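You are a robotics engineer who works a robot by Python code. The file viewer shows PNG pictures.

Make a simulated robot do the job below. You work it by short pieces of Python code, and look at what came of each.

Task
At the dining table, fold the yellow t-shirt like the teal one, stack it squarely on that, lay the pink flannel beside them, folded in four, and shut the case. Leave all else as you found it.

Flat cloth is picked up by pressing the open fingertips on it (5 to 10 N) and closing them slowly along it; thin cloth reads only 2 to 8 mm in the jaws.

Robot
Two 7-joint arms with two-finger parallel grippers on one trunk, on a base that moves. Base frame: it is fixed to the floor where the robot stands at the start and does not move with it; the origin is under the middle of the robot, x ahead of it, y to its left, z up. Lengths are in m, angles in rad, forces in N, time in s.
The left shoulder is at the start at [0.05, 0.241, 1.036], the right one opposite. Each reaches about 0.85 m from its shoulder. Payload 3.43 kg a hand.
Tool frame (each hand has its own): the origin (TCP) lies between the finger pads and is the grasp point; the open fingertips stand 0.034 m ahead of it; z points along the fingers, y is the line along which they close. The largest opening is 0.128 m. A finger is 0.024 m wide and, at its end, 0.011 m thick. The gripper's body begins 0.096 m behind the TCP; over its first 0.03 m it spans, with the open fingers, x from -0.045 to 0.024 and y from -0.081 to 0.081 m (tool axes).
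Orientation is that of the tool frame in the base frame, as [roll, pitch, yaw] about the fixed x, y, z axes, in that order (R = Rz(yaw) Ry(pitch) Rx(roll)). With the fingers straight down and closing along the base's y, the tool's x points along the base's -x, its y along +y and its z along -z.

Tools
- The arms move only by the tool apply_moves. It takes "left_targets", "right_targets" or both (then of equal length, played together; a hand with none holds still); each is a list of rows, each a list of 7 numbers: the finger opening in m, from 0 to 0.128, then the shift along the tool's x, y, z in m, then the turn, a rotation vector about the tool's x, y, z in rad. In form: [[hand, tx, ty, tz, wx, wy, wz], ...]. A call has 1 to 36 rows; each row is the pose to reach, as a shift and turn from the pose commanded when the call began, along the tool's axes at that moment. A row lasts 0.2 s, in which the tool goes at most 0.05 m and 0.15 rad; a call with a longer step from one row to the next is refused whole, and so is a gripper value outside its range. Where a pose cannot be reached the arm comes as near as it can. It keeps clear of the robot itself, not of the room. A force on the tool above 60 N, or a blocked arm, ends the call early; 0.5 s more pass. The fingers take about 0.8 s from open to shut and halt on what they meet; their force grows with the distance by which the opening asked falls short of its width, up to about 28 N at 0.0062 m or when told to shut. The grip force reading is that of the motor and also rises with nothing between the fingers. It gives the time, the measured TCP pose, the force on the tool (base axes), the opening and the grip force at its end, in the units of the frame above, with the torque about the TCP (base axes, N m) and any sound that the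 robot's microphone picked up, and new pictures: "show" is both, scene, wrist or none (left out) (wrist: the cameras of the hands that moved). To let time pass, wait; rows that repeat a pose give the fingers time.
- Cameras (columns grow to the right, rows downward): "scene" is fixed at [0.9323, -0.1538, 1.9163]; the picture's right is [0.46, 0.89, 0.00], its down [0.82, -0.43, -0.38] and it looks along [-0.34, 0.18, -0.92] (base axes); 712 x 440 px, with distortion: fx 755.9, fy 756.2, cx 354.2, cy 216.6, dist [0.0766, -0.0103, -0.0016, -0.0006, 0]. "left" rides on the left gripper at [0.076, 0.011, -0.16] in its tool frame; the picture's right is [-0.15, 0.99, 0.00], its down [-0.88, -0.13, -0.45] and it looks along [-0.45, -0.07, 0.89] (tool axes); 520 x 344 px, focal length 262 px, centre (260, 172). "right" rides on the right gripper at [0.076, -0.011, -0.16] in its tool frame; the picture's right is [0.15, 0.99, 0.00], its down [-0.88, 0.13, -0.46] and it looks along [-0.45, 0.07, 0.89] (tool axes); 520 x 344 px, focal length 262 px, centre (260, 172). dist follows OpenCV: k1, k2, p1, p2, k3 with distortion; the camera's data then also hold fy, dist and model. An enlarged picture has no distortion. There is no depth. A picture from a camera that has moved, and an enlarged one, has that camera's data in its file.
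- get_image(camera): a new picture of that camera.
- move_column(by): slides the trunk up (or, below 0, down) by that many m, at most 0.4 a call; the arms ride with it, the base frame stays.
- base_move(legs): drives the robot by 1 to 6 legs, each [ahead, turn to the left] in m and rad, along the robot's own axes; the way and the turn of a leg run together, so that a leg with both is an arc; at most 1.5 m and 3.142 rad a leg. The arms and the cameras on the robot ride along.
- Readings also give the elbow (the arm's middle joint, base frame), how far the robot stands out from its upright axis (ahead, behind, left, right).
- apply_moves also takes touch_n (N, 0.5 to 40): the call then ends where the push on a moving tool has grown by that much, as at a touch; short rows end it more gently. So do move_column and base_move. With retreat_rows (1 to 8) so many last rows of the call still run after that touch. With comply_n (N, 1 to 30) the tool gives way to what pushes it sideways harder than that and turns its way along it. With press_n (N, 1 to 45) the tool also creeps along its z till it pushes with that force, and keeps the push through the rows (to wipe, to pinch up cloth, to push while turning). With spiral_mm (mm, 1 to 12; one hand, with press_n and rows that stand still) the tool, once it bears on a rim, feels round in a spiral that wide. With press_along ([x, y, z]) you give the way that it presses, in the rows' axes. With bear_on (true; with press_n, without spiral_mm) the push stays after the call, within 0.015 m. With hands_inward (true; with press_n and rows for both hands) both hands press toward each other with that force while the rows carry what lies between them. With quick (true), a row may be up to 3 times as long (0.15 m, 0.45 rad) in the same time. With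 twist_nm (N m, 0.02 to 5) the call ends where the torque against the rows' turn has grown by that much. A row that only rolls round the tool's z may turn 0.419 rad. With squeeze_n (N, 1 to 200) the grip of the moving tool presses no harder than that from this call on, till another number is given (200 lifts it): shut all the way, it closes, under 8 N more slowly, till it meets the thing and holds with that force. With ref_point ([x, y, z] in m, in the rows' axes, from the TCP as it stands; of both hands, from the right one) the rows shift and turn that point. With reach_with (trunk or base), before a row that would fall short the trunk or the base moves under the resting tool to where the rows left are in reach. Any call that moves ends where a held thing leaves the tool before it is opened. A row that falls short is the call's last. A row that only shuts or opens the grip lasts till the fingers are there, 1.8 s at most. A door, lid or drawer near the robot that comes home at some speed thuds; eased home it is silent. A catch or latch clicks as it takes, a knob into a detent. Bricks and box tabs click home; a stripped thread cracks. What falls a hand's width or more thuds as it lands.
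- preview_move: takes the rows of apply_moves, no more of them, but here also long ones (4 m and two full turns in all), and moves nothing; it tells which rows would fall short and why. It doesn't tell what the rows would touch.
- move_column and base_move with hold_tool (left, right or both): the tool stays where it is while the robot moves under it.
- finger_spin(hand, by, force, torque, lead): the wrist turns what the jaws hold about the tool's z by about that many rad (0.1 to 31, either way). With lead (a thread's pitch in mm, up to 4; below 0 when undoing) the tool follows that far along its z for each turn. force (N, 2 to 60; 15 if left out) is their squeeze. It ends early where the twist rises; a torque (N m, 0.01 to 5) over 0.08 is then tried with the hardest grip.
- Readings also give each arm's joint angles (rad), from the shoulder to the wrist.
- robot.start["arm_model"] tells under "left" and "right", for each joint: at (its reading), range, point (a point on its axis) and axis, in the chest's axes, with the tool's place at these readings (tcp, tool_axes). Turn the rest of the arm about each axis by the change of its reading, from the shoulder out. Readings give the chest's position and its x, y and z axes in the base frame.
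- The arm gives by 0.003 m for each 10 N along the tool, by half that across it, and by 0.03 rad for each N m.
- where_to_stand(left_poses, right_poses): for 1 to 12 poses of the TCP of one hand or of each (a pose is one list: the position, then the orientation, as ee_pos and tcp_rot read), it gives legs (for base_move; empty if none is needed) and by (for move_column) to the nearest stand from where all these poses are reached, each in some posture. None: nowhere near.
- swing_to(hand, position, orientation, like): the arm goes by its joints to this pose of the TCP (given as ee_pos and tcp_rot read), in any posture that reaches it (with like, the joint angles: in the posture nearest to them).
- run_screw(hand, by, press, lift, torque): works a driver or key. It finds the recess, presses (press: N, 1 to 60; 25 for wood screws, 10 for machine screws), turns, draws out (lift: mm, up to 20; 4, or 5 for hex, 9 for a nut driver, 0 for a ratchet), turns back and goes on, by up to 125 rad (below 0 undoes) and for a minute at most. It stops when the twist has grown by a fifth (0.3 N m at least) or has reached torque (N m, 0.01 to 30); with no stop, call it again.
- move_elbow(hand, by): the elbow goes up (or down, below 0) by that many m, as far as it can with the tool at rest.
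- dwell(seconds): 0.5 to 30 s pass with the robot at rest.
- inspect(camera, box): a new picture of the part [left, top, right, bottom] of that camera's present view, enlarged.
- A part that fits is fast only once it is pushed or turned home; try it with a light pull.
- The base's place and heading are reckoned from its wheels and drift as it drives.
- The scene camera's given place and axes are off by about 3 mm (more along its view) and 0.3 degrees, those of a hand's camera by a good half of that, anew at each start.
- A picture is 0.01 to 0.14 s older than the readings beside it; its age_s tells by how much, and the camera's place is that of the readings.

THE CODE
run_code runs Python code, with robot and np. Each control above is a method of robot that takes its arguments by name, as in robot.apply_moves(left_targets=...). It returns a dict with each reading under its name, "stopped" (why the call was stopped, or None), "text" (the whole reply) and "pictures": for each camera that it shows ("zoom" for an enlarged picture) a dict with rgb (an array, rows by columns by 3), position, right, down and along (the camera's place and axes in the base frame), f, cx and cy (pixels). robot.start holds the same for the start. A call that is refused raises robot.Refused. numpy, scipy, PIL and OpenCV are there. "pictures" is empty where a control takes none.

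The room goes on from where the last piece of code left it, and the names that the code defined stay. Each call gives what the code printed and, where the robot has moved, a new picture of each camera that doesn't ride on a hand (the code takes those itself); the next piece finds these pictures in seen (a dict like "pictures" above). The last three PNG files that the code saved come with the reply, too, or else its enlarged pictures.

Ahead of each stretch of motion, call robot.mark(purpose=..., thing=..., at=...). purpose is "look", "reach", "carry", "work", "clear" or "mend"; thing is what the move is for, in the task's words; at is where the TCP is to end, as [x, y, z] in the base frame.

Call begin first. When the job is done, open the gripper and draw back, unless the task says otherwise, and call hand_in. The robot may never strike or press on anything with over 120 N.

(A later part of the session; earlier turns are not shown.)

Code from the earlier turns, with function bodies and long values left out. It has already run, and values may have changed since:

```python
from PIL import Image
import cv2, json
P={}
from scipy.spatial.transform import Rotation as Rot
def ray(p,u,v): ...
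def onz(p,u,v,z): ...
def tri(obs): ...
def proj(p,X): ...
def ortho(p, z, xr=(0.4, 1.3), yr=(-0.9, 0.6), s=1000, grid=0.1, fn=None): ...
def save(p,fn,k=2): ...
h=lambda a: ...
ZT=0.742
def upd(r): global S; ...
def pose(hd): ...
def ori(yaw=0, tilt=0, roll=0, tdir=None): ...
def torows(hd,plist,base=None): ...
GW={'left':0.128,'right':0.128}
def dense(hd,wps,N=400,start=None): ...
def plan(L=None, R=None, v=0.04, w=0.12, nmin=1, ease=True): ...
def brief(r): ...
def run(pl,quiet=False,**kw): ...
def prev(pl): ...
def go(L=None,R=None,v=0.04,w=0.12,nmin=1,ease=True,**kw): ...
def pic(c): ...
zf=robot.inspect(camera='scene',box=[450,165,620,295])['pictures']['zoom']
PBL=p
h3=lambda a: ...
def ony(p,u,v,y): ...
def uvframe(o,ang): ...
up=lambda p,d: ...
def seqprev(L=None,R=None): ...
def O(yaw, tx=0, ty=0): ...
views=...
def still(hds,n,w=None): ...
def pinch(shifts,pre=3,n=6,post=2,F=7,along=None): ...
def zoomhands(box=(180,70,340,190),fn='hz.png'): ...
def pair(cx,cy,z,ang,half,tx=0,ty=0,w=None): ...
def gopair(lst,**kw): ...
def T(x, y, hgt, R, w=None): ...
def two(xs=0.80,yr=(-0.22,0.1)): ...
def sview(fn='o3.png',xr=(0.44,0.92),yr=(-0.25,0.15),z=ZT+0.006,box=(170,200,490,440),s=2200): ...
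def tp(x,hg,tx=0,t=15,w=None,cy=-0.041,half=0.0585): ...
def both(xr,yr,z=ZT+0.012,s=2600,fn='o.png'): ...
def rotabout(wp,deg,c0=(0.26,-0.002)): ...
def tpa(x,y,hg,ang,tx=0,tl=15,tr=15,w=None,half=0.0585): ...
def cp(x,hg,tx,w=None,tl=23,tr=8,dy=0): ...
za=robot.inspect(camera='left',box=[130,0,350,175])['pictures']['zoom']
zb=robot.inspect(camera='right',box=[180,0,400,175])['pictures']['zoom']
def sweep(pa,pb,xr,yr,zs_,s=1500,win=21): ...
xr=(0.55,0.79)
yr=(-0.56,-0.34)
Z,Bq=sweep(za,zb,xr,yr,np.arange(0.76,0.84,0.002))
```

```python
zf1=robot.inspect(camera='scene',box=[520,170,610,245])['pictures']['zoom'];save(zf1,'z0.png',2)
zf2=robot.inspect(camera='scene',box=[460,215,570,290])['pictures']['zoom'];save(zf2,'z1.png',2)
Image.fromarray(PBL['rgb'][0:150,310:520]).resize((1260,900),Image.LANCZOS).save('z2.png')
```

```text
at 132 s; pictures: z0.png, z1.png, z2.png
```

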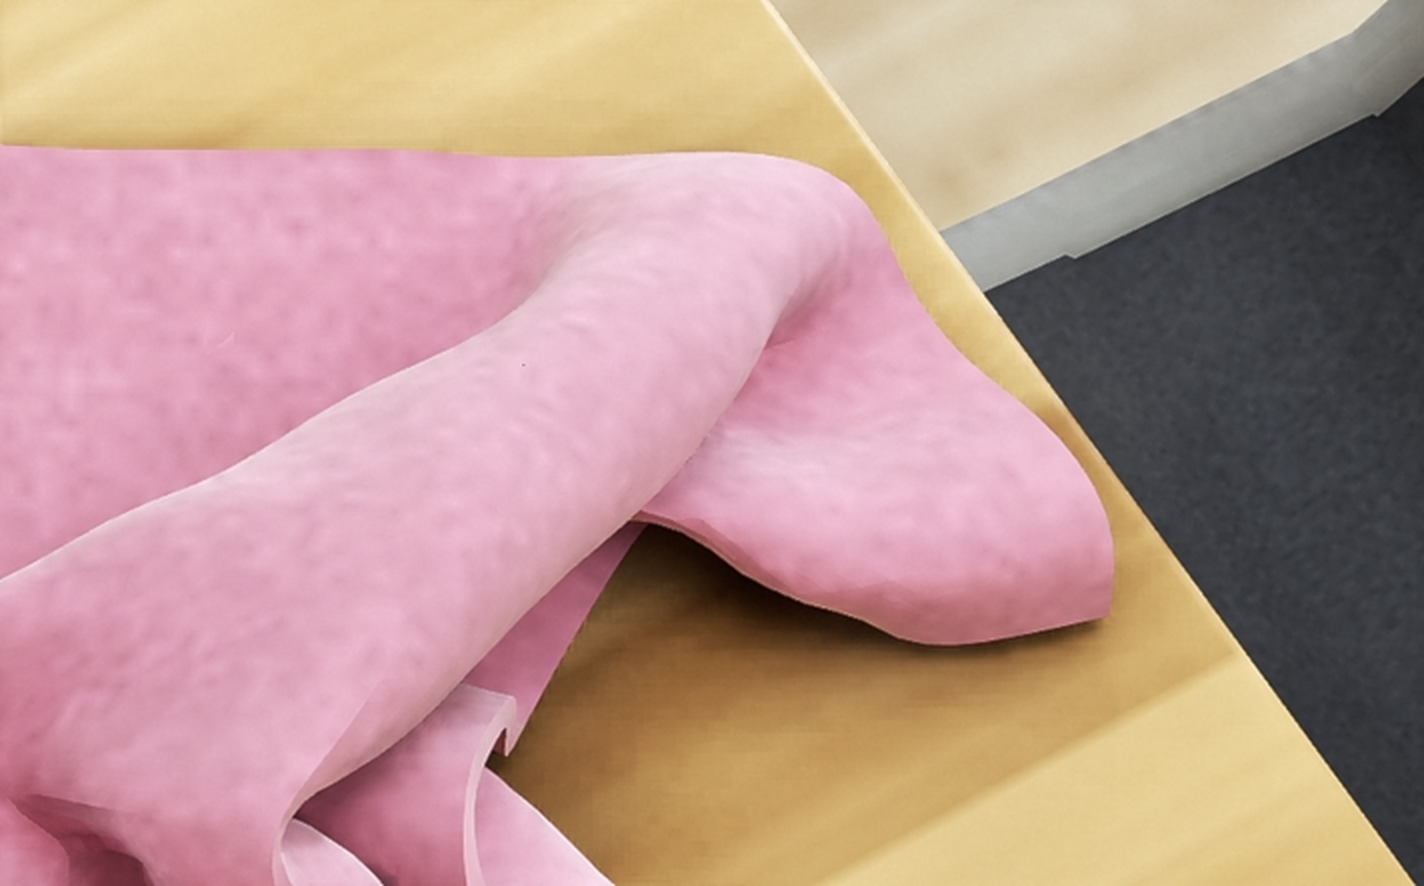

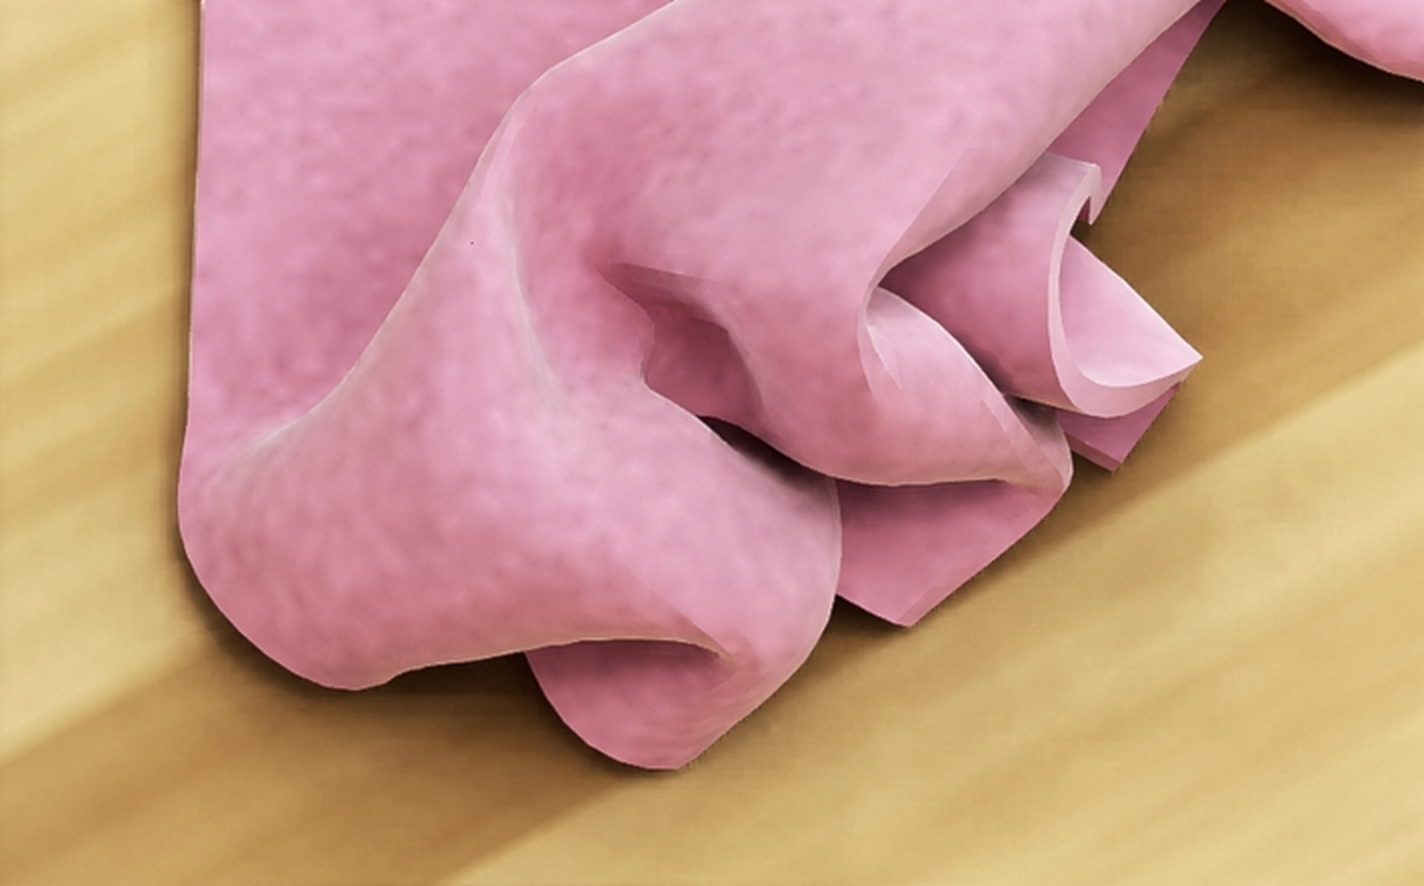

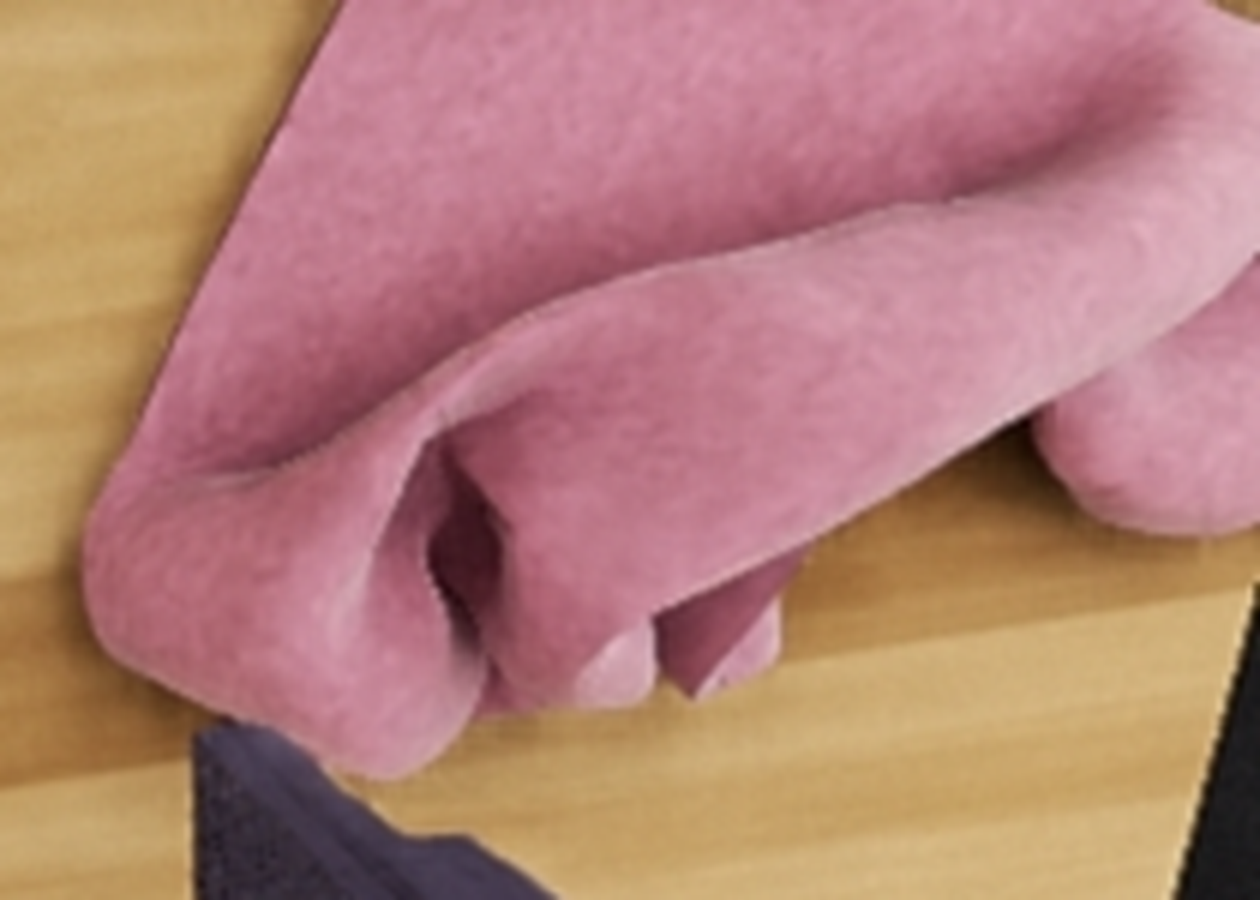

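```python
robot.mark(purpose='reach',thing='the pink flannel, two neighbouring corners',at=[0.69,0.41,0.80])
turn=0.70
Lp=T(0.70,0.37,0.15,O(90,5,0),0.05);Rp=T(0.60,0.16,0.15,O(-105,5,15),0.036)
Lq=rotabout(Lp,-np.degrees(turn));Rq=rotabout(Rp,-np.degrees(turn));print(Lq[0],Rq[0])
pl=plan(L=[T(0.66,-0.2,0.19,O(75,6,-12)),Lq],R=[T(0.59,-0.38,0.19,O(-105,6,14)),Rq],v=0.045,w=0.135)
r=prev(pl)
if 'every row' in r['text']:
    r=run(pl)
    r=upd(robot.base_move(legs=[[0.0,turn]]));brief(r);print(r['robot x, y, heading'],r['chest position'])
    views()
```

```text
[0.8339 0.001  0.9259] [ 0.6165 -0.102   0.9247]
12 rows: every row is in reach
t=134.8 stopped=None
 left: p=[0.8343, 0.0008, 0.9239] rot=[-3.054, -0.002, -2.269] F=[0.8, -0.5, 0.2] w=0.0492 g=0.0 elb=[0.705, 0.292, 1.14]
 right: p=[0.6196, -0.1026, 0.9242] rot=[3.128, -0.271, 0.607] F=[0.0, -0.3, 2.5] w=0.0356 g=0.1 elb=[0.454, -0.415, 1.149]
  > left joints allow a turn about the tool's z of: [1.92, -4.014]
  > right joints allow a turn about the tool's z of: [2.269, -3.665]
t=137.1 stopped=None
 left: p=[0.7058, 0.3615, 0.9242] rot=[-3.053, 0.0, -1.585] F=[-0.2, 0.1, 0.4] w=0.0492 g=0.1 elb=[0.421, 0.506, 1.14]
 right: p=[0.6032, 0.146, 0.9244] rot=[3.129, -0.274, 1.293] F=[-0.6, 0.4, 0.3] w=0.0356 g=0.1 elb=[0.673, -0.201, 1.148]
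[0.262, -0.0013, 0.232] [0.2616, -0.0004, 1.1051]
at 137 s; pictures: scene, hands.png
```

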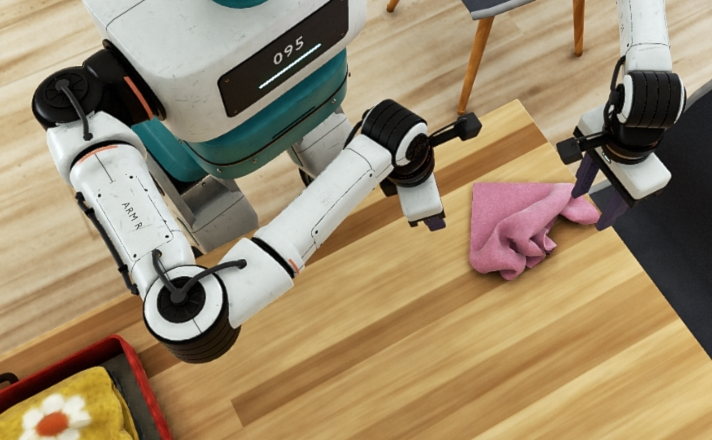

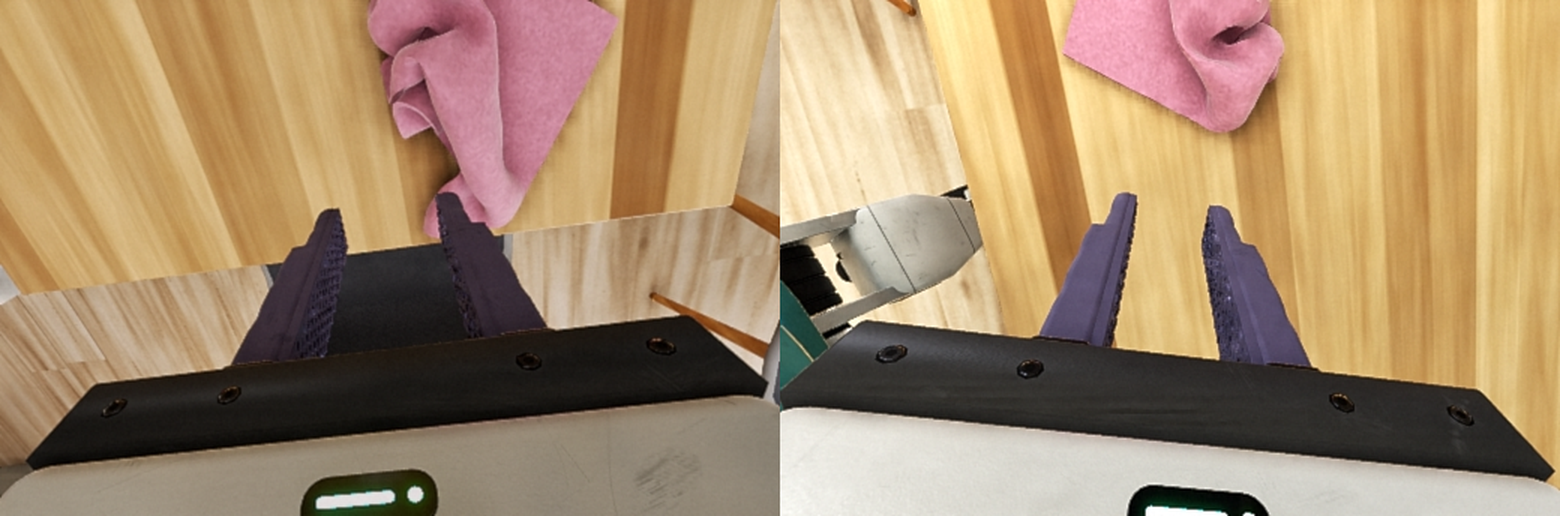

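```python
za=robot.inspect(camera='left',box=[230,0,420,175])['pictures']['zoom'];save(za,'z0.png',2.5)
a=ortho(za,ZT+0.003,xr=(0.5,0.76),yr=(0.2,0.47),s=2600,grid=0.02);b=ortho(P['right'],ZT+0.003,xr=(0.5,0.76),yr=(0.16,0.43),s=2600,grid=0.02)
Image.fromarray(np.hstack([a,b])).save('o.png')
print(onz(P['left'],617/1.5,19/1.5,ZT+0.003),onz(P['right'],(1063-780)/1.5,54/1.5,ZT+0.003),onz(zf,h(298),h(120),ZT+0.003))
```

```text
[0.5472 0.2887 0.745 ] [0.5442 0.2857 0.745 ] [0.5424 0.2801 0.745 ]
at 137 s; pictures: z0.png, o.png
```

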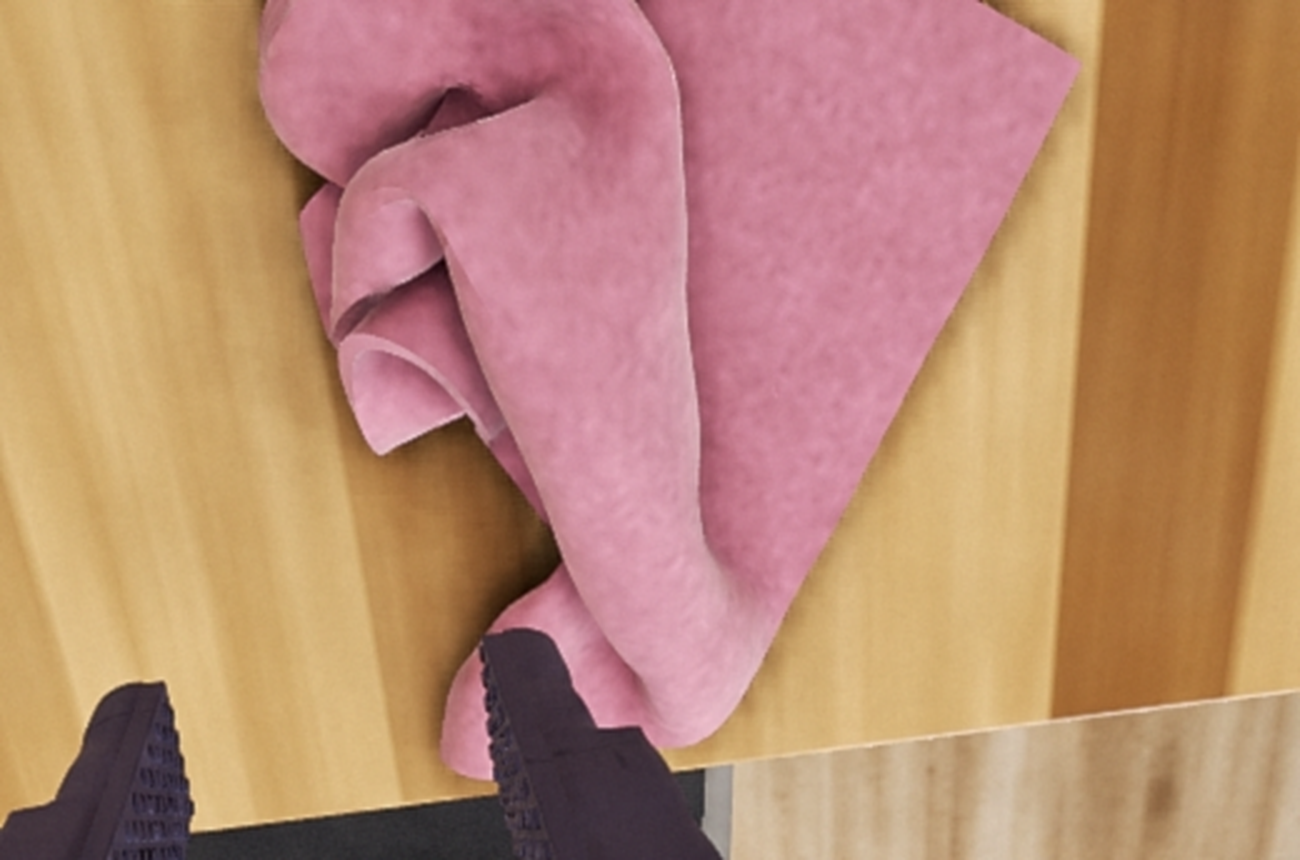

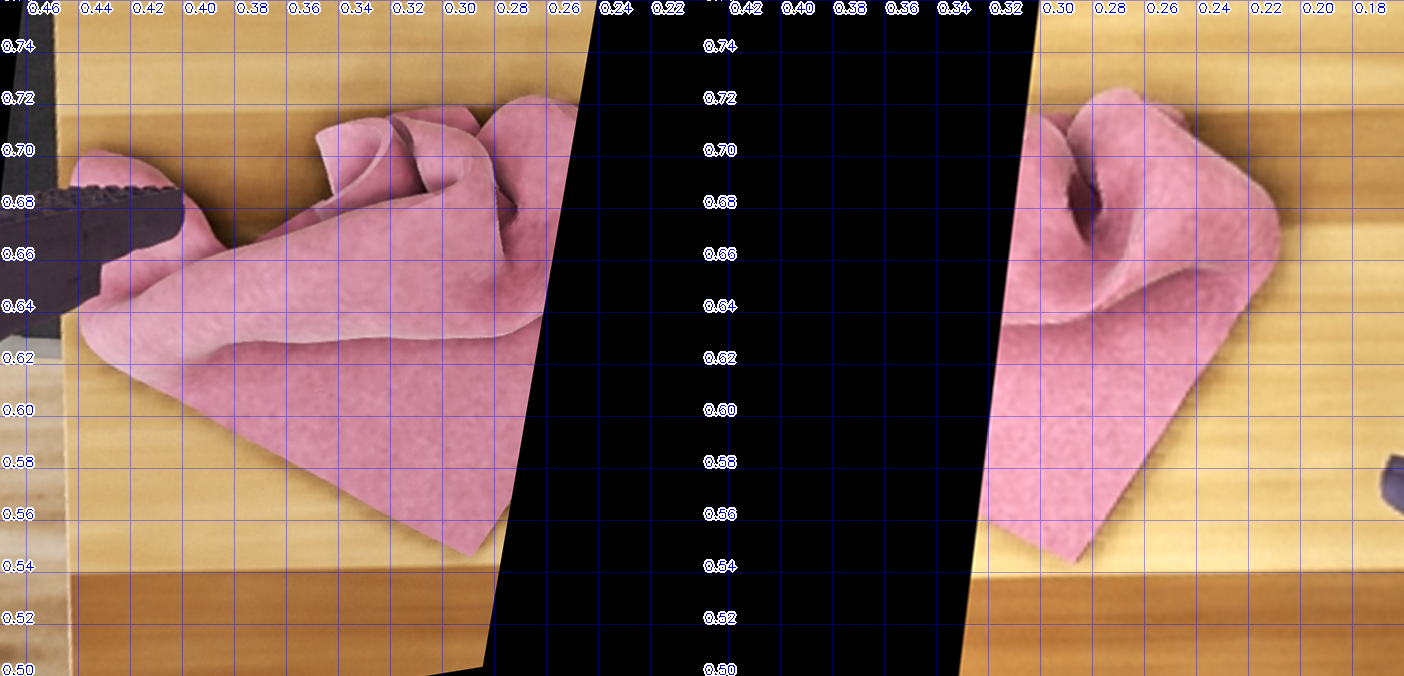

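```python
oA=ori(-117,13,tdir=63);oB=O(90,0,0)
pl=plan(L=[T(0.688,0.417,0.055,oB,0.046)],R=[T(0.574,0.297,0.04,oA,0.03)],v=0.04)
r=prev(pl)
if 'every row' in r['text']:
    r=run(pl);views()
    a=ortho(P['left'],ZT+0.012,xr=(0.6,0.76),yr=(0.31,0.47),s=4000,grid=0.02);b=ortho(P['right'],ZT+0.003,xr=(0.5,0.66),yr=(0.22,0.38),s=4000,grid=0.02)
    Image.fromarray(np.hstack([a,b])).save('o.png')
```

```text
6 rows: every row is in reach
t=139.0 stopped=None
 left: p=[0.6874, 0.4176, 0.8309] rot=[-3.14, -0.002, -1.567] F=[1.4, -0.2, 1.2] w=0.0462 g=0.0 elb=[0.405, 0.517, 1.102]
 right: p=[0.5703, 0.2908, 0.8146] rot=[3.14, -0.222, 1.098] F=[-0.3, -2.0, 1.5] w=0.0296 g=0.1 elb=[0.619, -0.045, 1.082]
  > left joints allow a turn about the tool's z of: [1.745, -4.189]
  > right joints allow a turn about the tool's z of: [2.094, -0.175]
at 139 s; pictures: scene, hands.png, o.png
```

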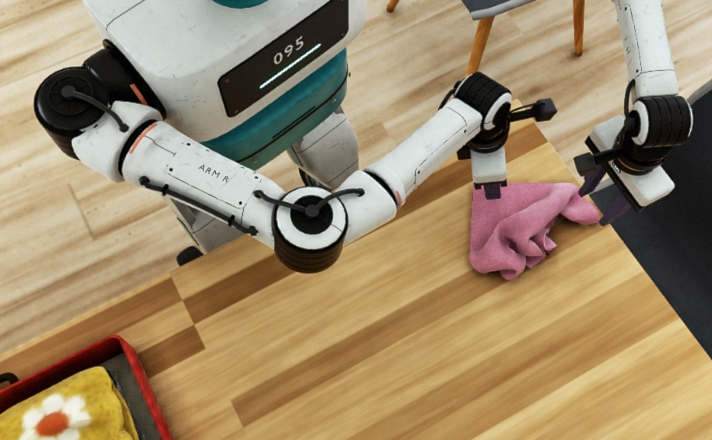

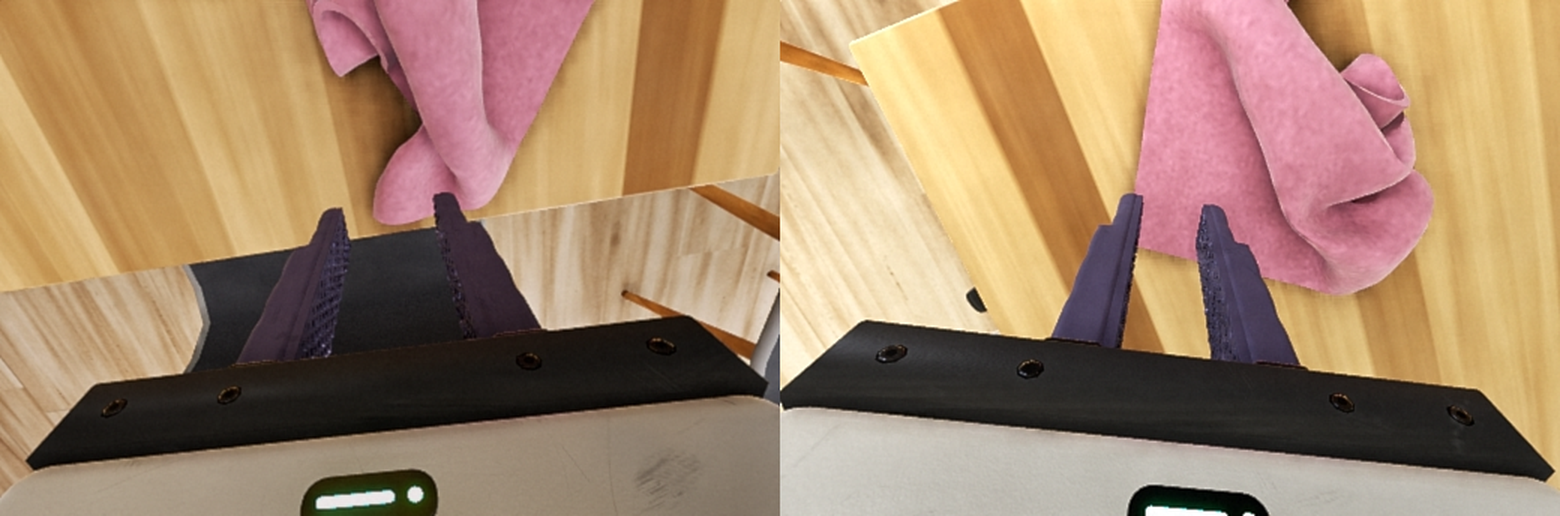

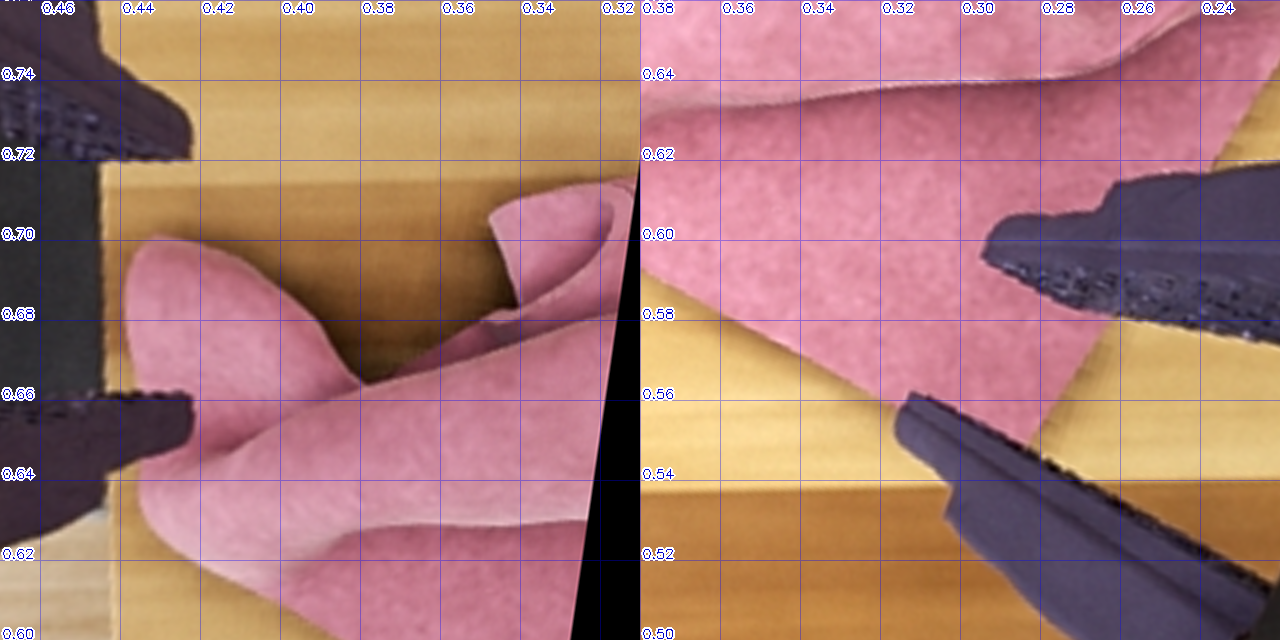

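```python
r=go(L=[T(0.691,0.420,0.007,oB,0.04)],R=[T(0.575,0.2965,0.007,oA,0.03)],v=0.016,quiet=True)
r=pinch({'left':[0,0,0],'right':[0,0,0]},pre=5,n=6,post=3,F=8)
views();zoomhands()
```

```text
t=144.2 stopped=stopped in row 10 (right hand): the held thing left the tool; the commanded pose is now the measured one
 left: p=[0.6908, 0.4191, 0.7777] rot=[3.14, 0.003, -1.573] F=[0.1, -0.8, 4.5] w=0.0062 g=4.5 elb=[0.414, 0.511, 1.081]
 right: p=[0.5721, 0.292, 0.7794] rot=[3.142, -0.232, 1.101] F=[-1.0, -0.4, 1.1] w=0.0042 g=3.4 elb=[0.616, -0.045, 1.057]
  > left joints allow a turn about the tool's z of: [1.745, -4.189]
  > right joints allow a turn about the tool's z of: [2.094, -0.524]
  > stopped in row 10 (right hand): the held thing left the tool; the commanded pose is now the measured one
at 144 s; pictures: scene, hands.png, hz.png
```

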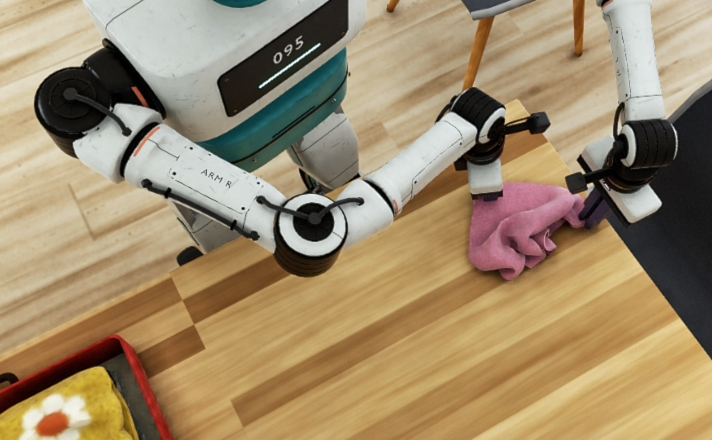

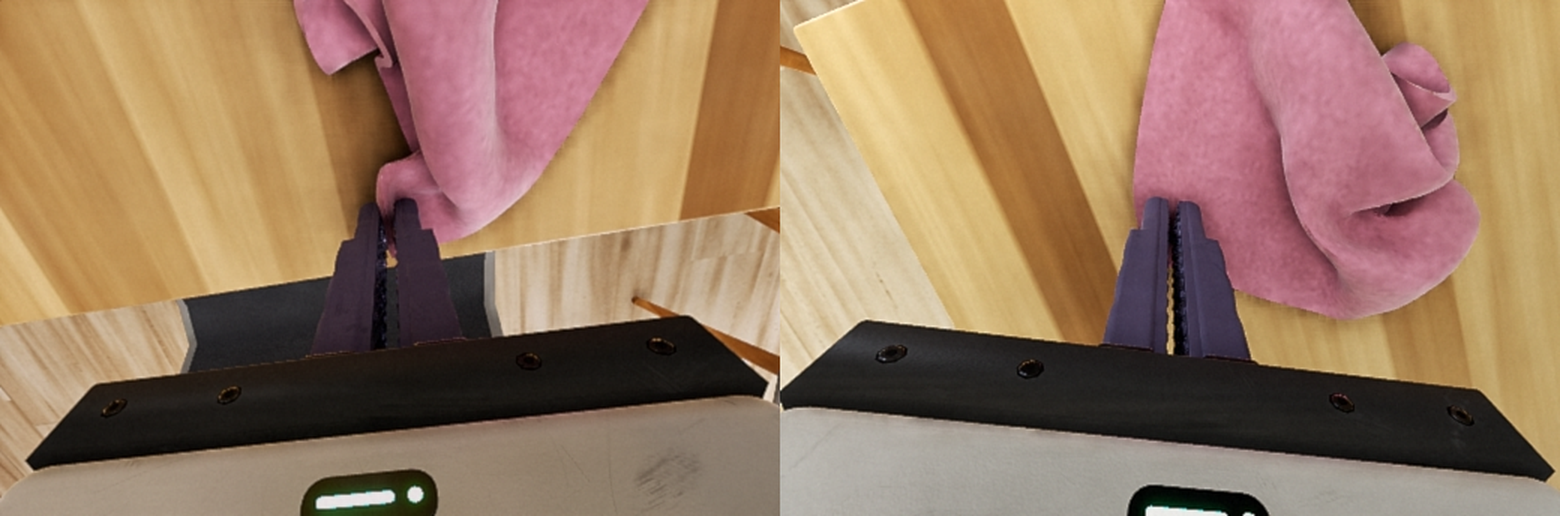

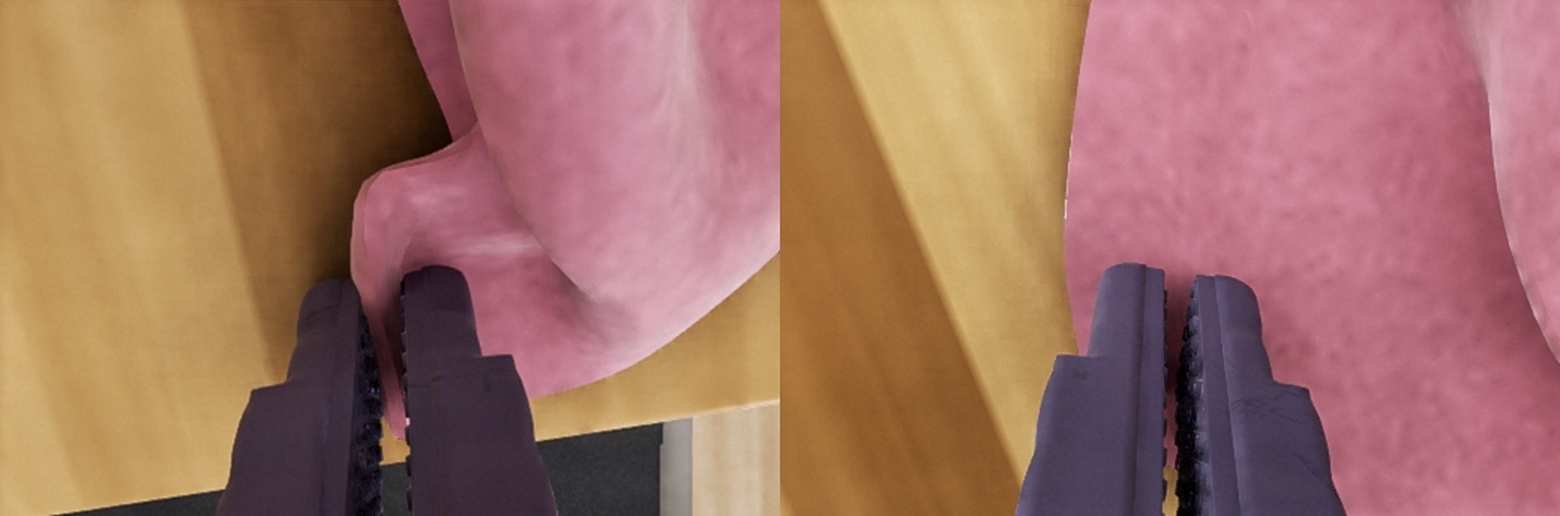

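```python
robot.mark(purpose='mend',thing='the pink flannel: pinch its corner anew',at=[0.58,0.288,0.779])
GW['left']=0.0;GW['right']=0.004
oA=ori(-117,9,tdir=63)
pL,RL=pose('left')
pl=plan(L=[(pL,RL,0.0),(pL,RL,0.0)],R=[T(0.576,0.296,0.018,oA,0.006),T(0.583,0.292,0.022,oA,0.05)],v=0.012,nmin=6)
r=prev(pl)
if 'every row' in r['text']:
    r=run(pl);views()
    ortho(P['right'],ZT+0.003,xr=(0.5,0.66),yr=(0.22,0.38),s=4000,grid=0.02,fn='o.png')
    zs=sview(xr=(0.48,0.78),yr=(0.15,0.47),z=ZT+0.003,box=(440,160,640,300),s=3000)
```

```text
6 rows: right hand would fall short: row 2, 3, 4, 5, 6 (row 2: the arm would meet the robot's body; short by 0.006 m and 0.035 rad; no clear posture reaches the last pose from here; it does with the tool turned by [0.122, 0.227, 0.035] rad about the base axes; with reach_with the robot looks for a place from which the rows are in reach)
at 144 s; pictures: scene
```

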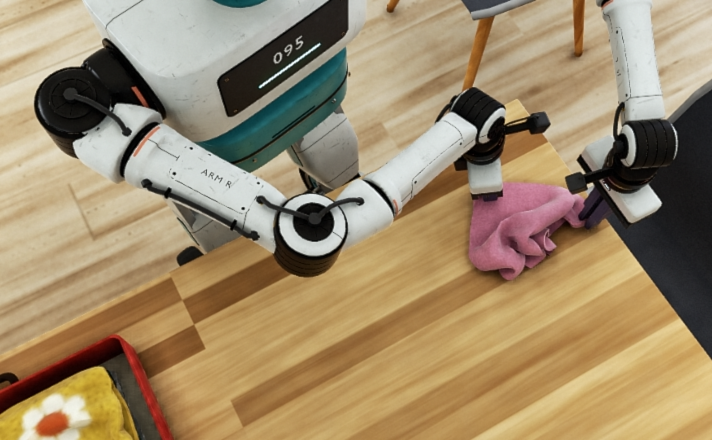

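```python
oA=ori(-117,13.5,tdir=63)
pl=plan(L=[(pL,RL,0.0),(pL,RL,0.0)],R=[T(0.576,0.296,0.018,oA,0.006),T(0.583,0.292,0.022,oA,0.05)],v=0.012,nmin=6)
r=prev(pl)
if 'every row' in r['text']:
    r=run(pl);views()
    ortho(P['right'],ZT+0.003,xr=(0.5,0.66),yr=(0.22,0.38),s=4000,grid=0.02,fn='o.png')
```

```text
6 rows: every row is in reach
t=145.7 stopped=None
 left: p=[0.6908, 0.4191, 0.7777] rot=[3.14, 0.003, -1.573] F=[1.0, -0.5, 3.4] w=0.0044 g=27.9 elb=[0.414, 0.511, 1.081]
 right: p=[0.5798, 0.2851, 0.7962] rot=[3.142, -0.234, 1.1] F=[-1.5, -0.5, 0.9] w=0.0496 g=0.1 elb=[0.623, -0.053, 1.066]
  > left joints allow a turn about the tool's z of: [1.745, -4.189]
  > right joints allow a turn about the tool's z of: [2.269, -3.84]
at 146 s; pictures: scene, hands.png, o.png
```

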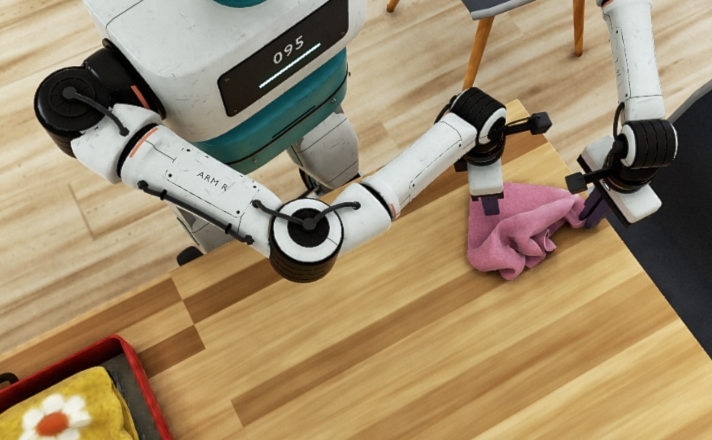

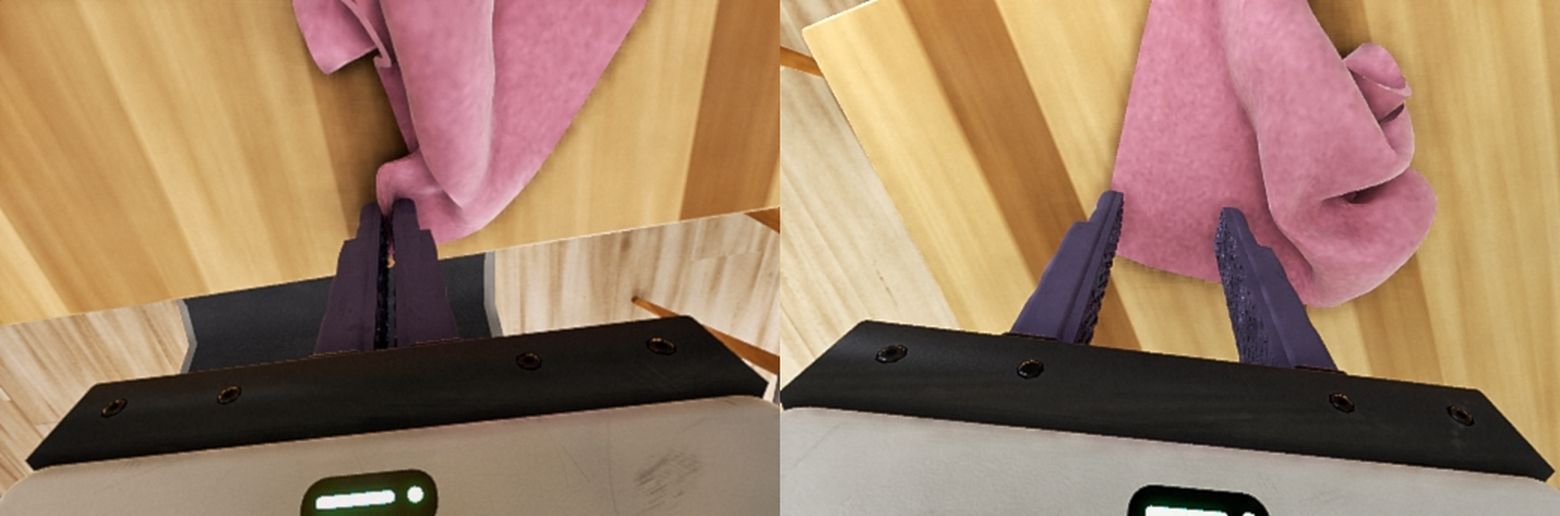

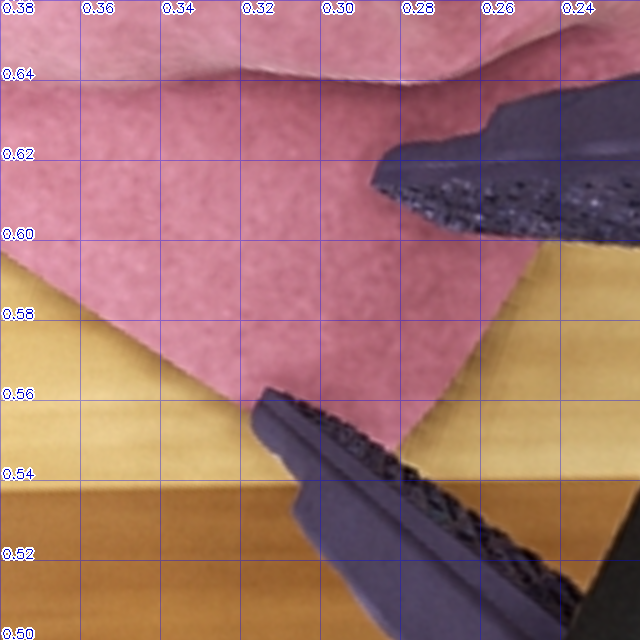

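```python
r=go(R=[T(0.582,0.290,0.006,oA,0.05)],v=0.012,quiet=True)
r=pinch({'right':[0,0,0]},pre=4,n=7,post=3,F=9)
views();zoomhands()
```

```text
t=152.1 stopped=None
 left: p=[0.6906, 0.419, 0.7777] rot=[3.14, 0.005, -1.573] F=[1.8, -0.3, 3.0] w=0.0044 g=28.3 elb=[0.414, 0.511, 1.081]
 right: p=[0.5777, 0.2847, 0.7798] rot=[3.14, -0.246, 1.098] F=[0.3, 0.4, 9.9] w=0.0084 g=20.9 elb=[0.622, -0.054, 1.057]
  > right joints allow a turn about the tool's z of: [2.269, -2.443]
at 152 s; pictures: scene, hands.png, hz.png
```

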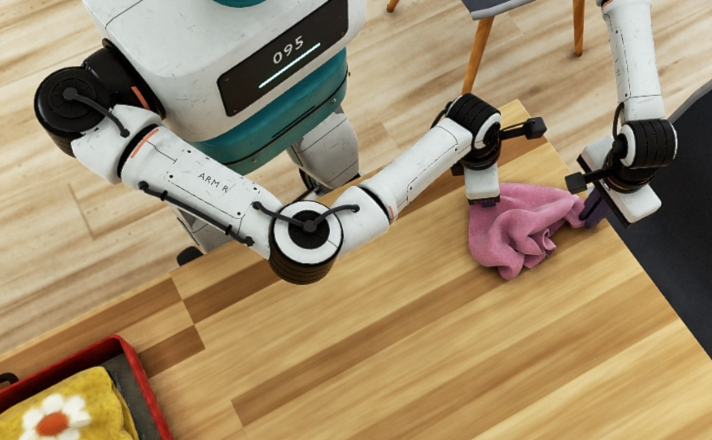

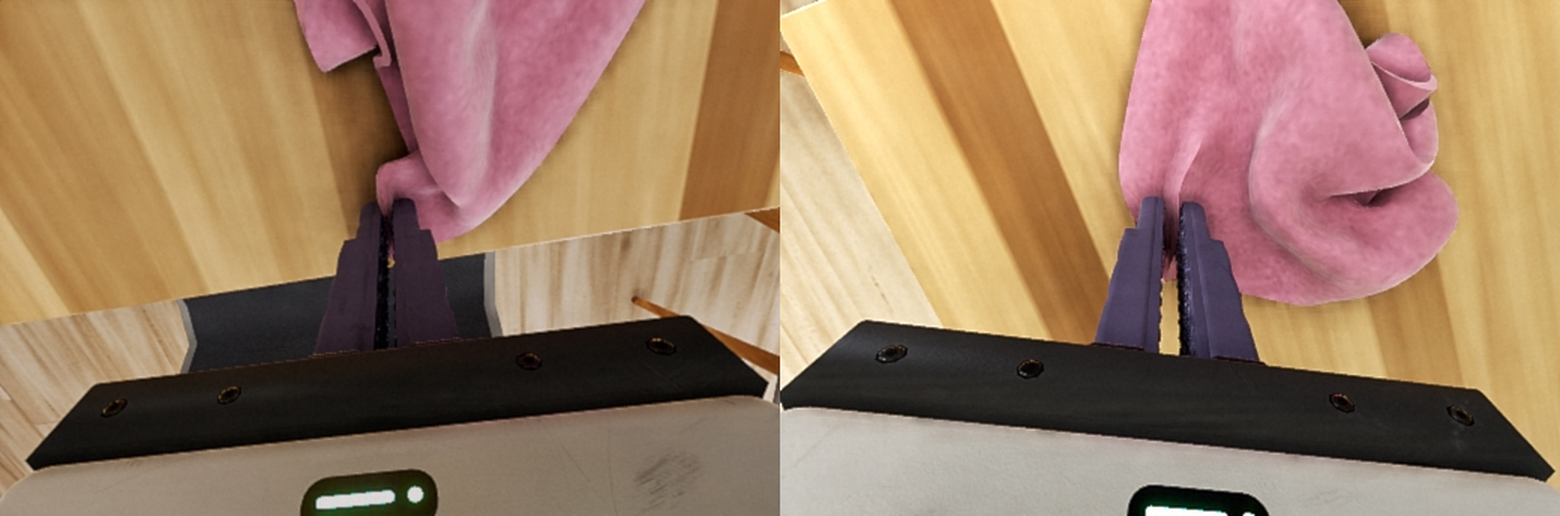

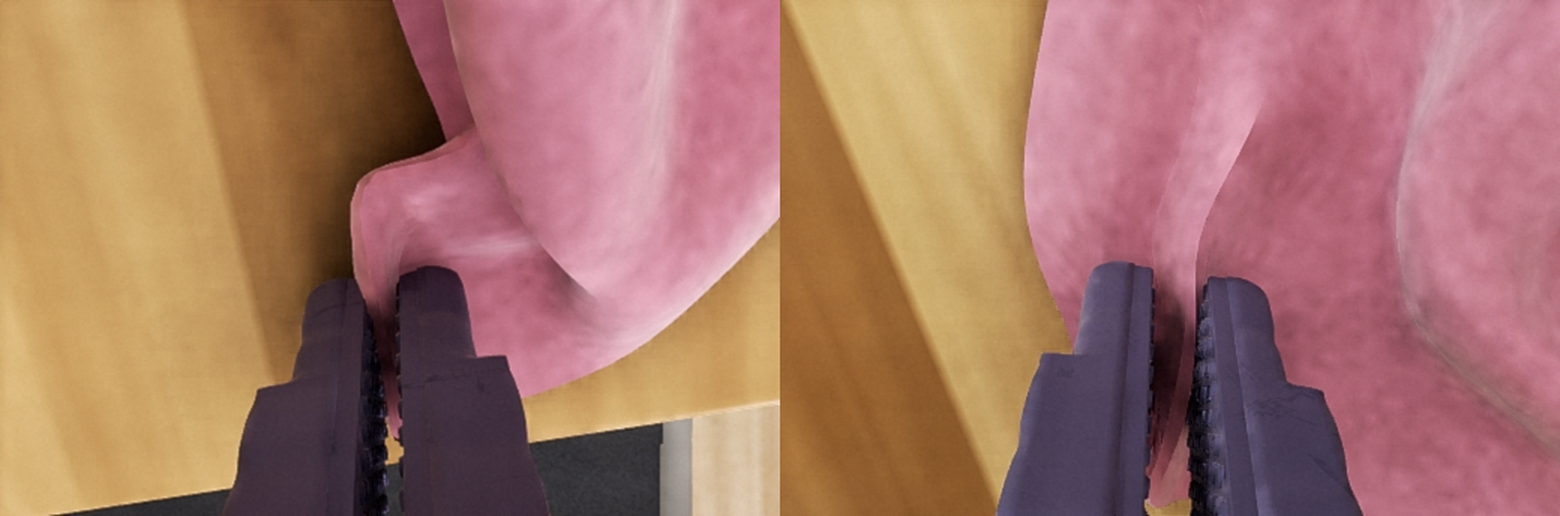

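```python
robot.mark(purpose='work',thing='the pink flannel: shake it out and spread it',at=[0.65,0.23,1.11])
def fl(x,y,hg,half,ang=13.3,tx=0,w=None,yl=180,hl=0):
    F,u,v=uvframe((x,y),ang);Rz=Rot.from_euler('z',ang,degrees=True)
    a=F(0,half,0);b=F(0,-half,0)
    return T(a[0],a[1],hg+hl,Rz*O(yl,tx,0),w),T(b[0],b[1],hg,Rz*O(-90,tx,8),w)
a,b=fl(0.68,0.13,0.33,0.107,tx=8,yl=170)
pl=plan(L=[T(0.685,0.39,0.07,O(110)),T(0.66,0.31,0.20,O(150,4)),a],R=[T(0.595,0.235,0.07,ori(-105,13,tdir=70)),T(0.645,0.11,0.20,O(-88,4,10)),b],v=0.035)
r=prev(pl)
if 'every row' in r['text']:
    r=run(pl);views()
    zs=robot.inspect(camera='scene',box=[330,150,630,440])['pictures']['zoom'];save(zs,'z0.png',2)
```

```text
15 rows: every row is in reach
t=155.6 stopped=None
 left: p=[0.6505, 0.2318, 1.1055] rot=[-3.128, -0.14, 0.056] F=[-0.9, -4.7, -0.3] w=0.0042 g=28.4 elb=[0.442, 0.451, 1.244]
 right: p=[0.7031, 0.0228, 1.1034] rot=[3.007, -0.145, 1.817] F=[-2.0, 5.8, 1.5] w=0.006 g=14.3 elb=[0.649, -0.291, 1.214]
  > left joints allow a turn about the tool's z of: [4.014, -2.094]
  > right joints allow a turn about the tool's z of: [3.84, -2.618]
at 156 s; pictures: scene, hands.png, z0.png
```

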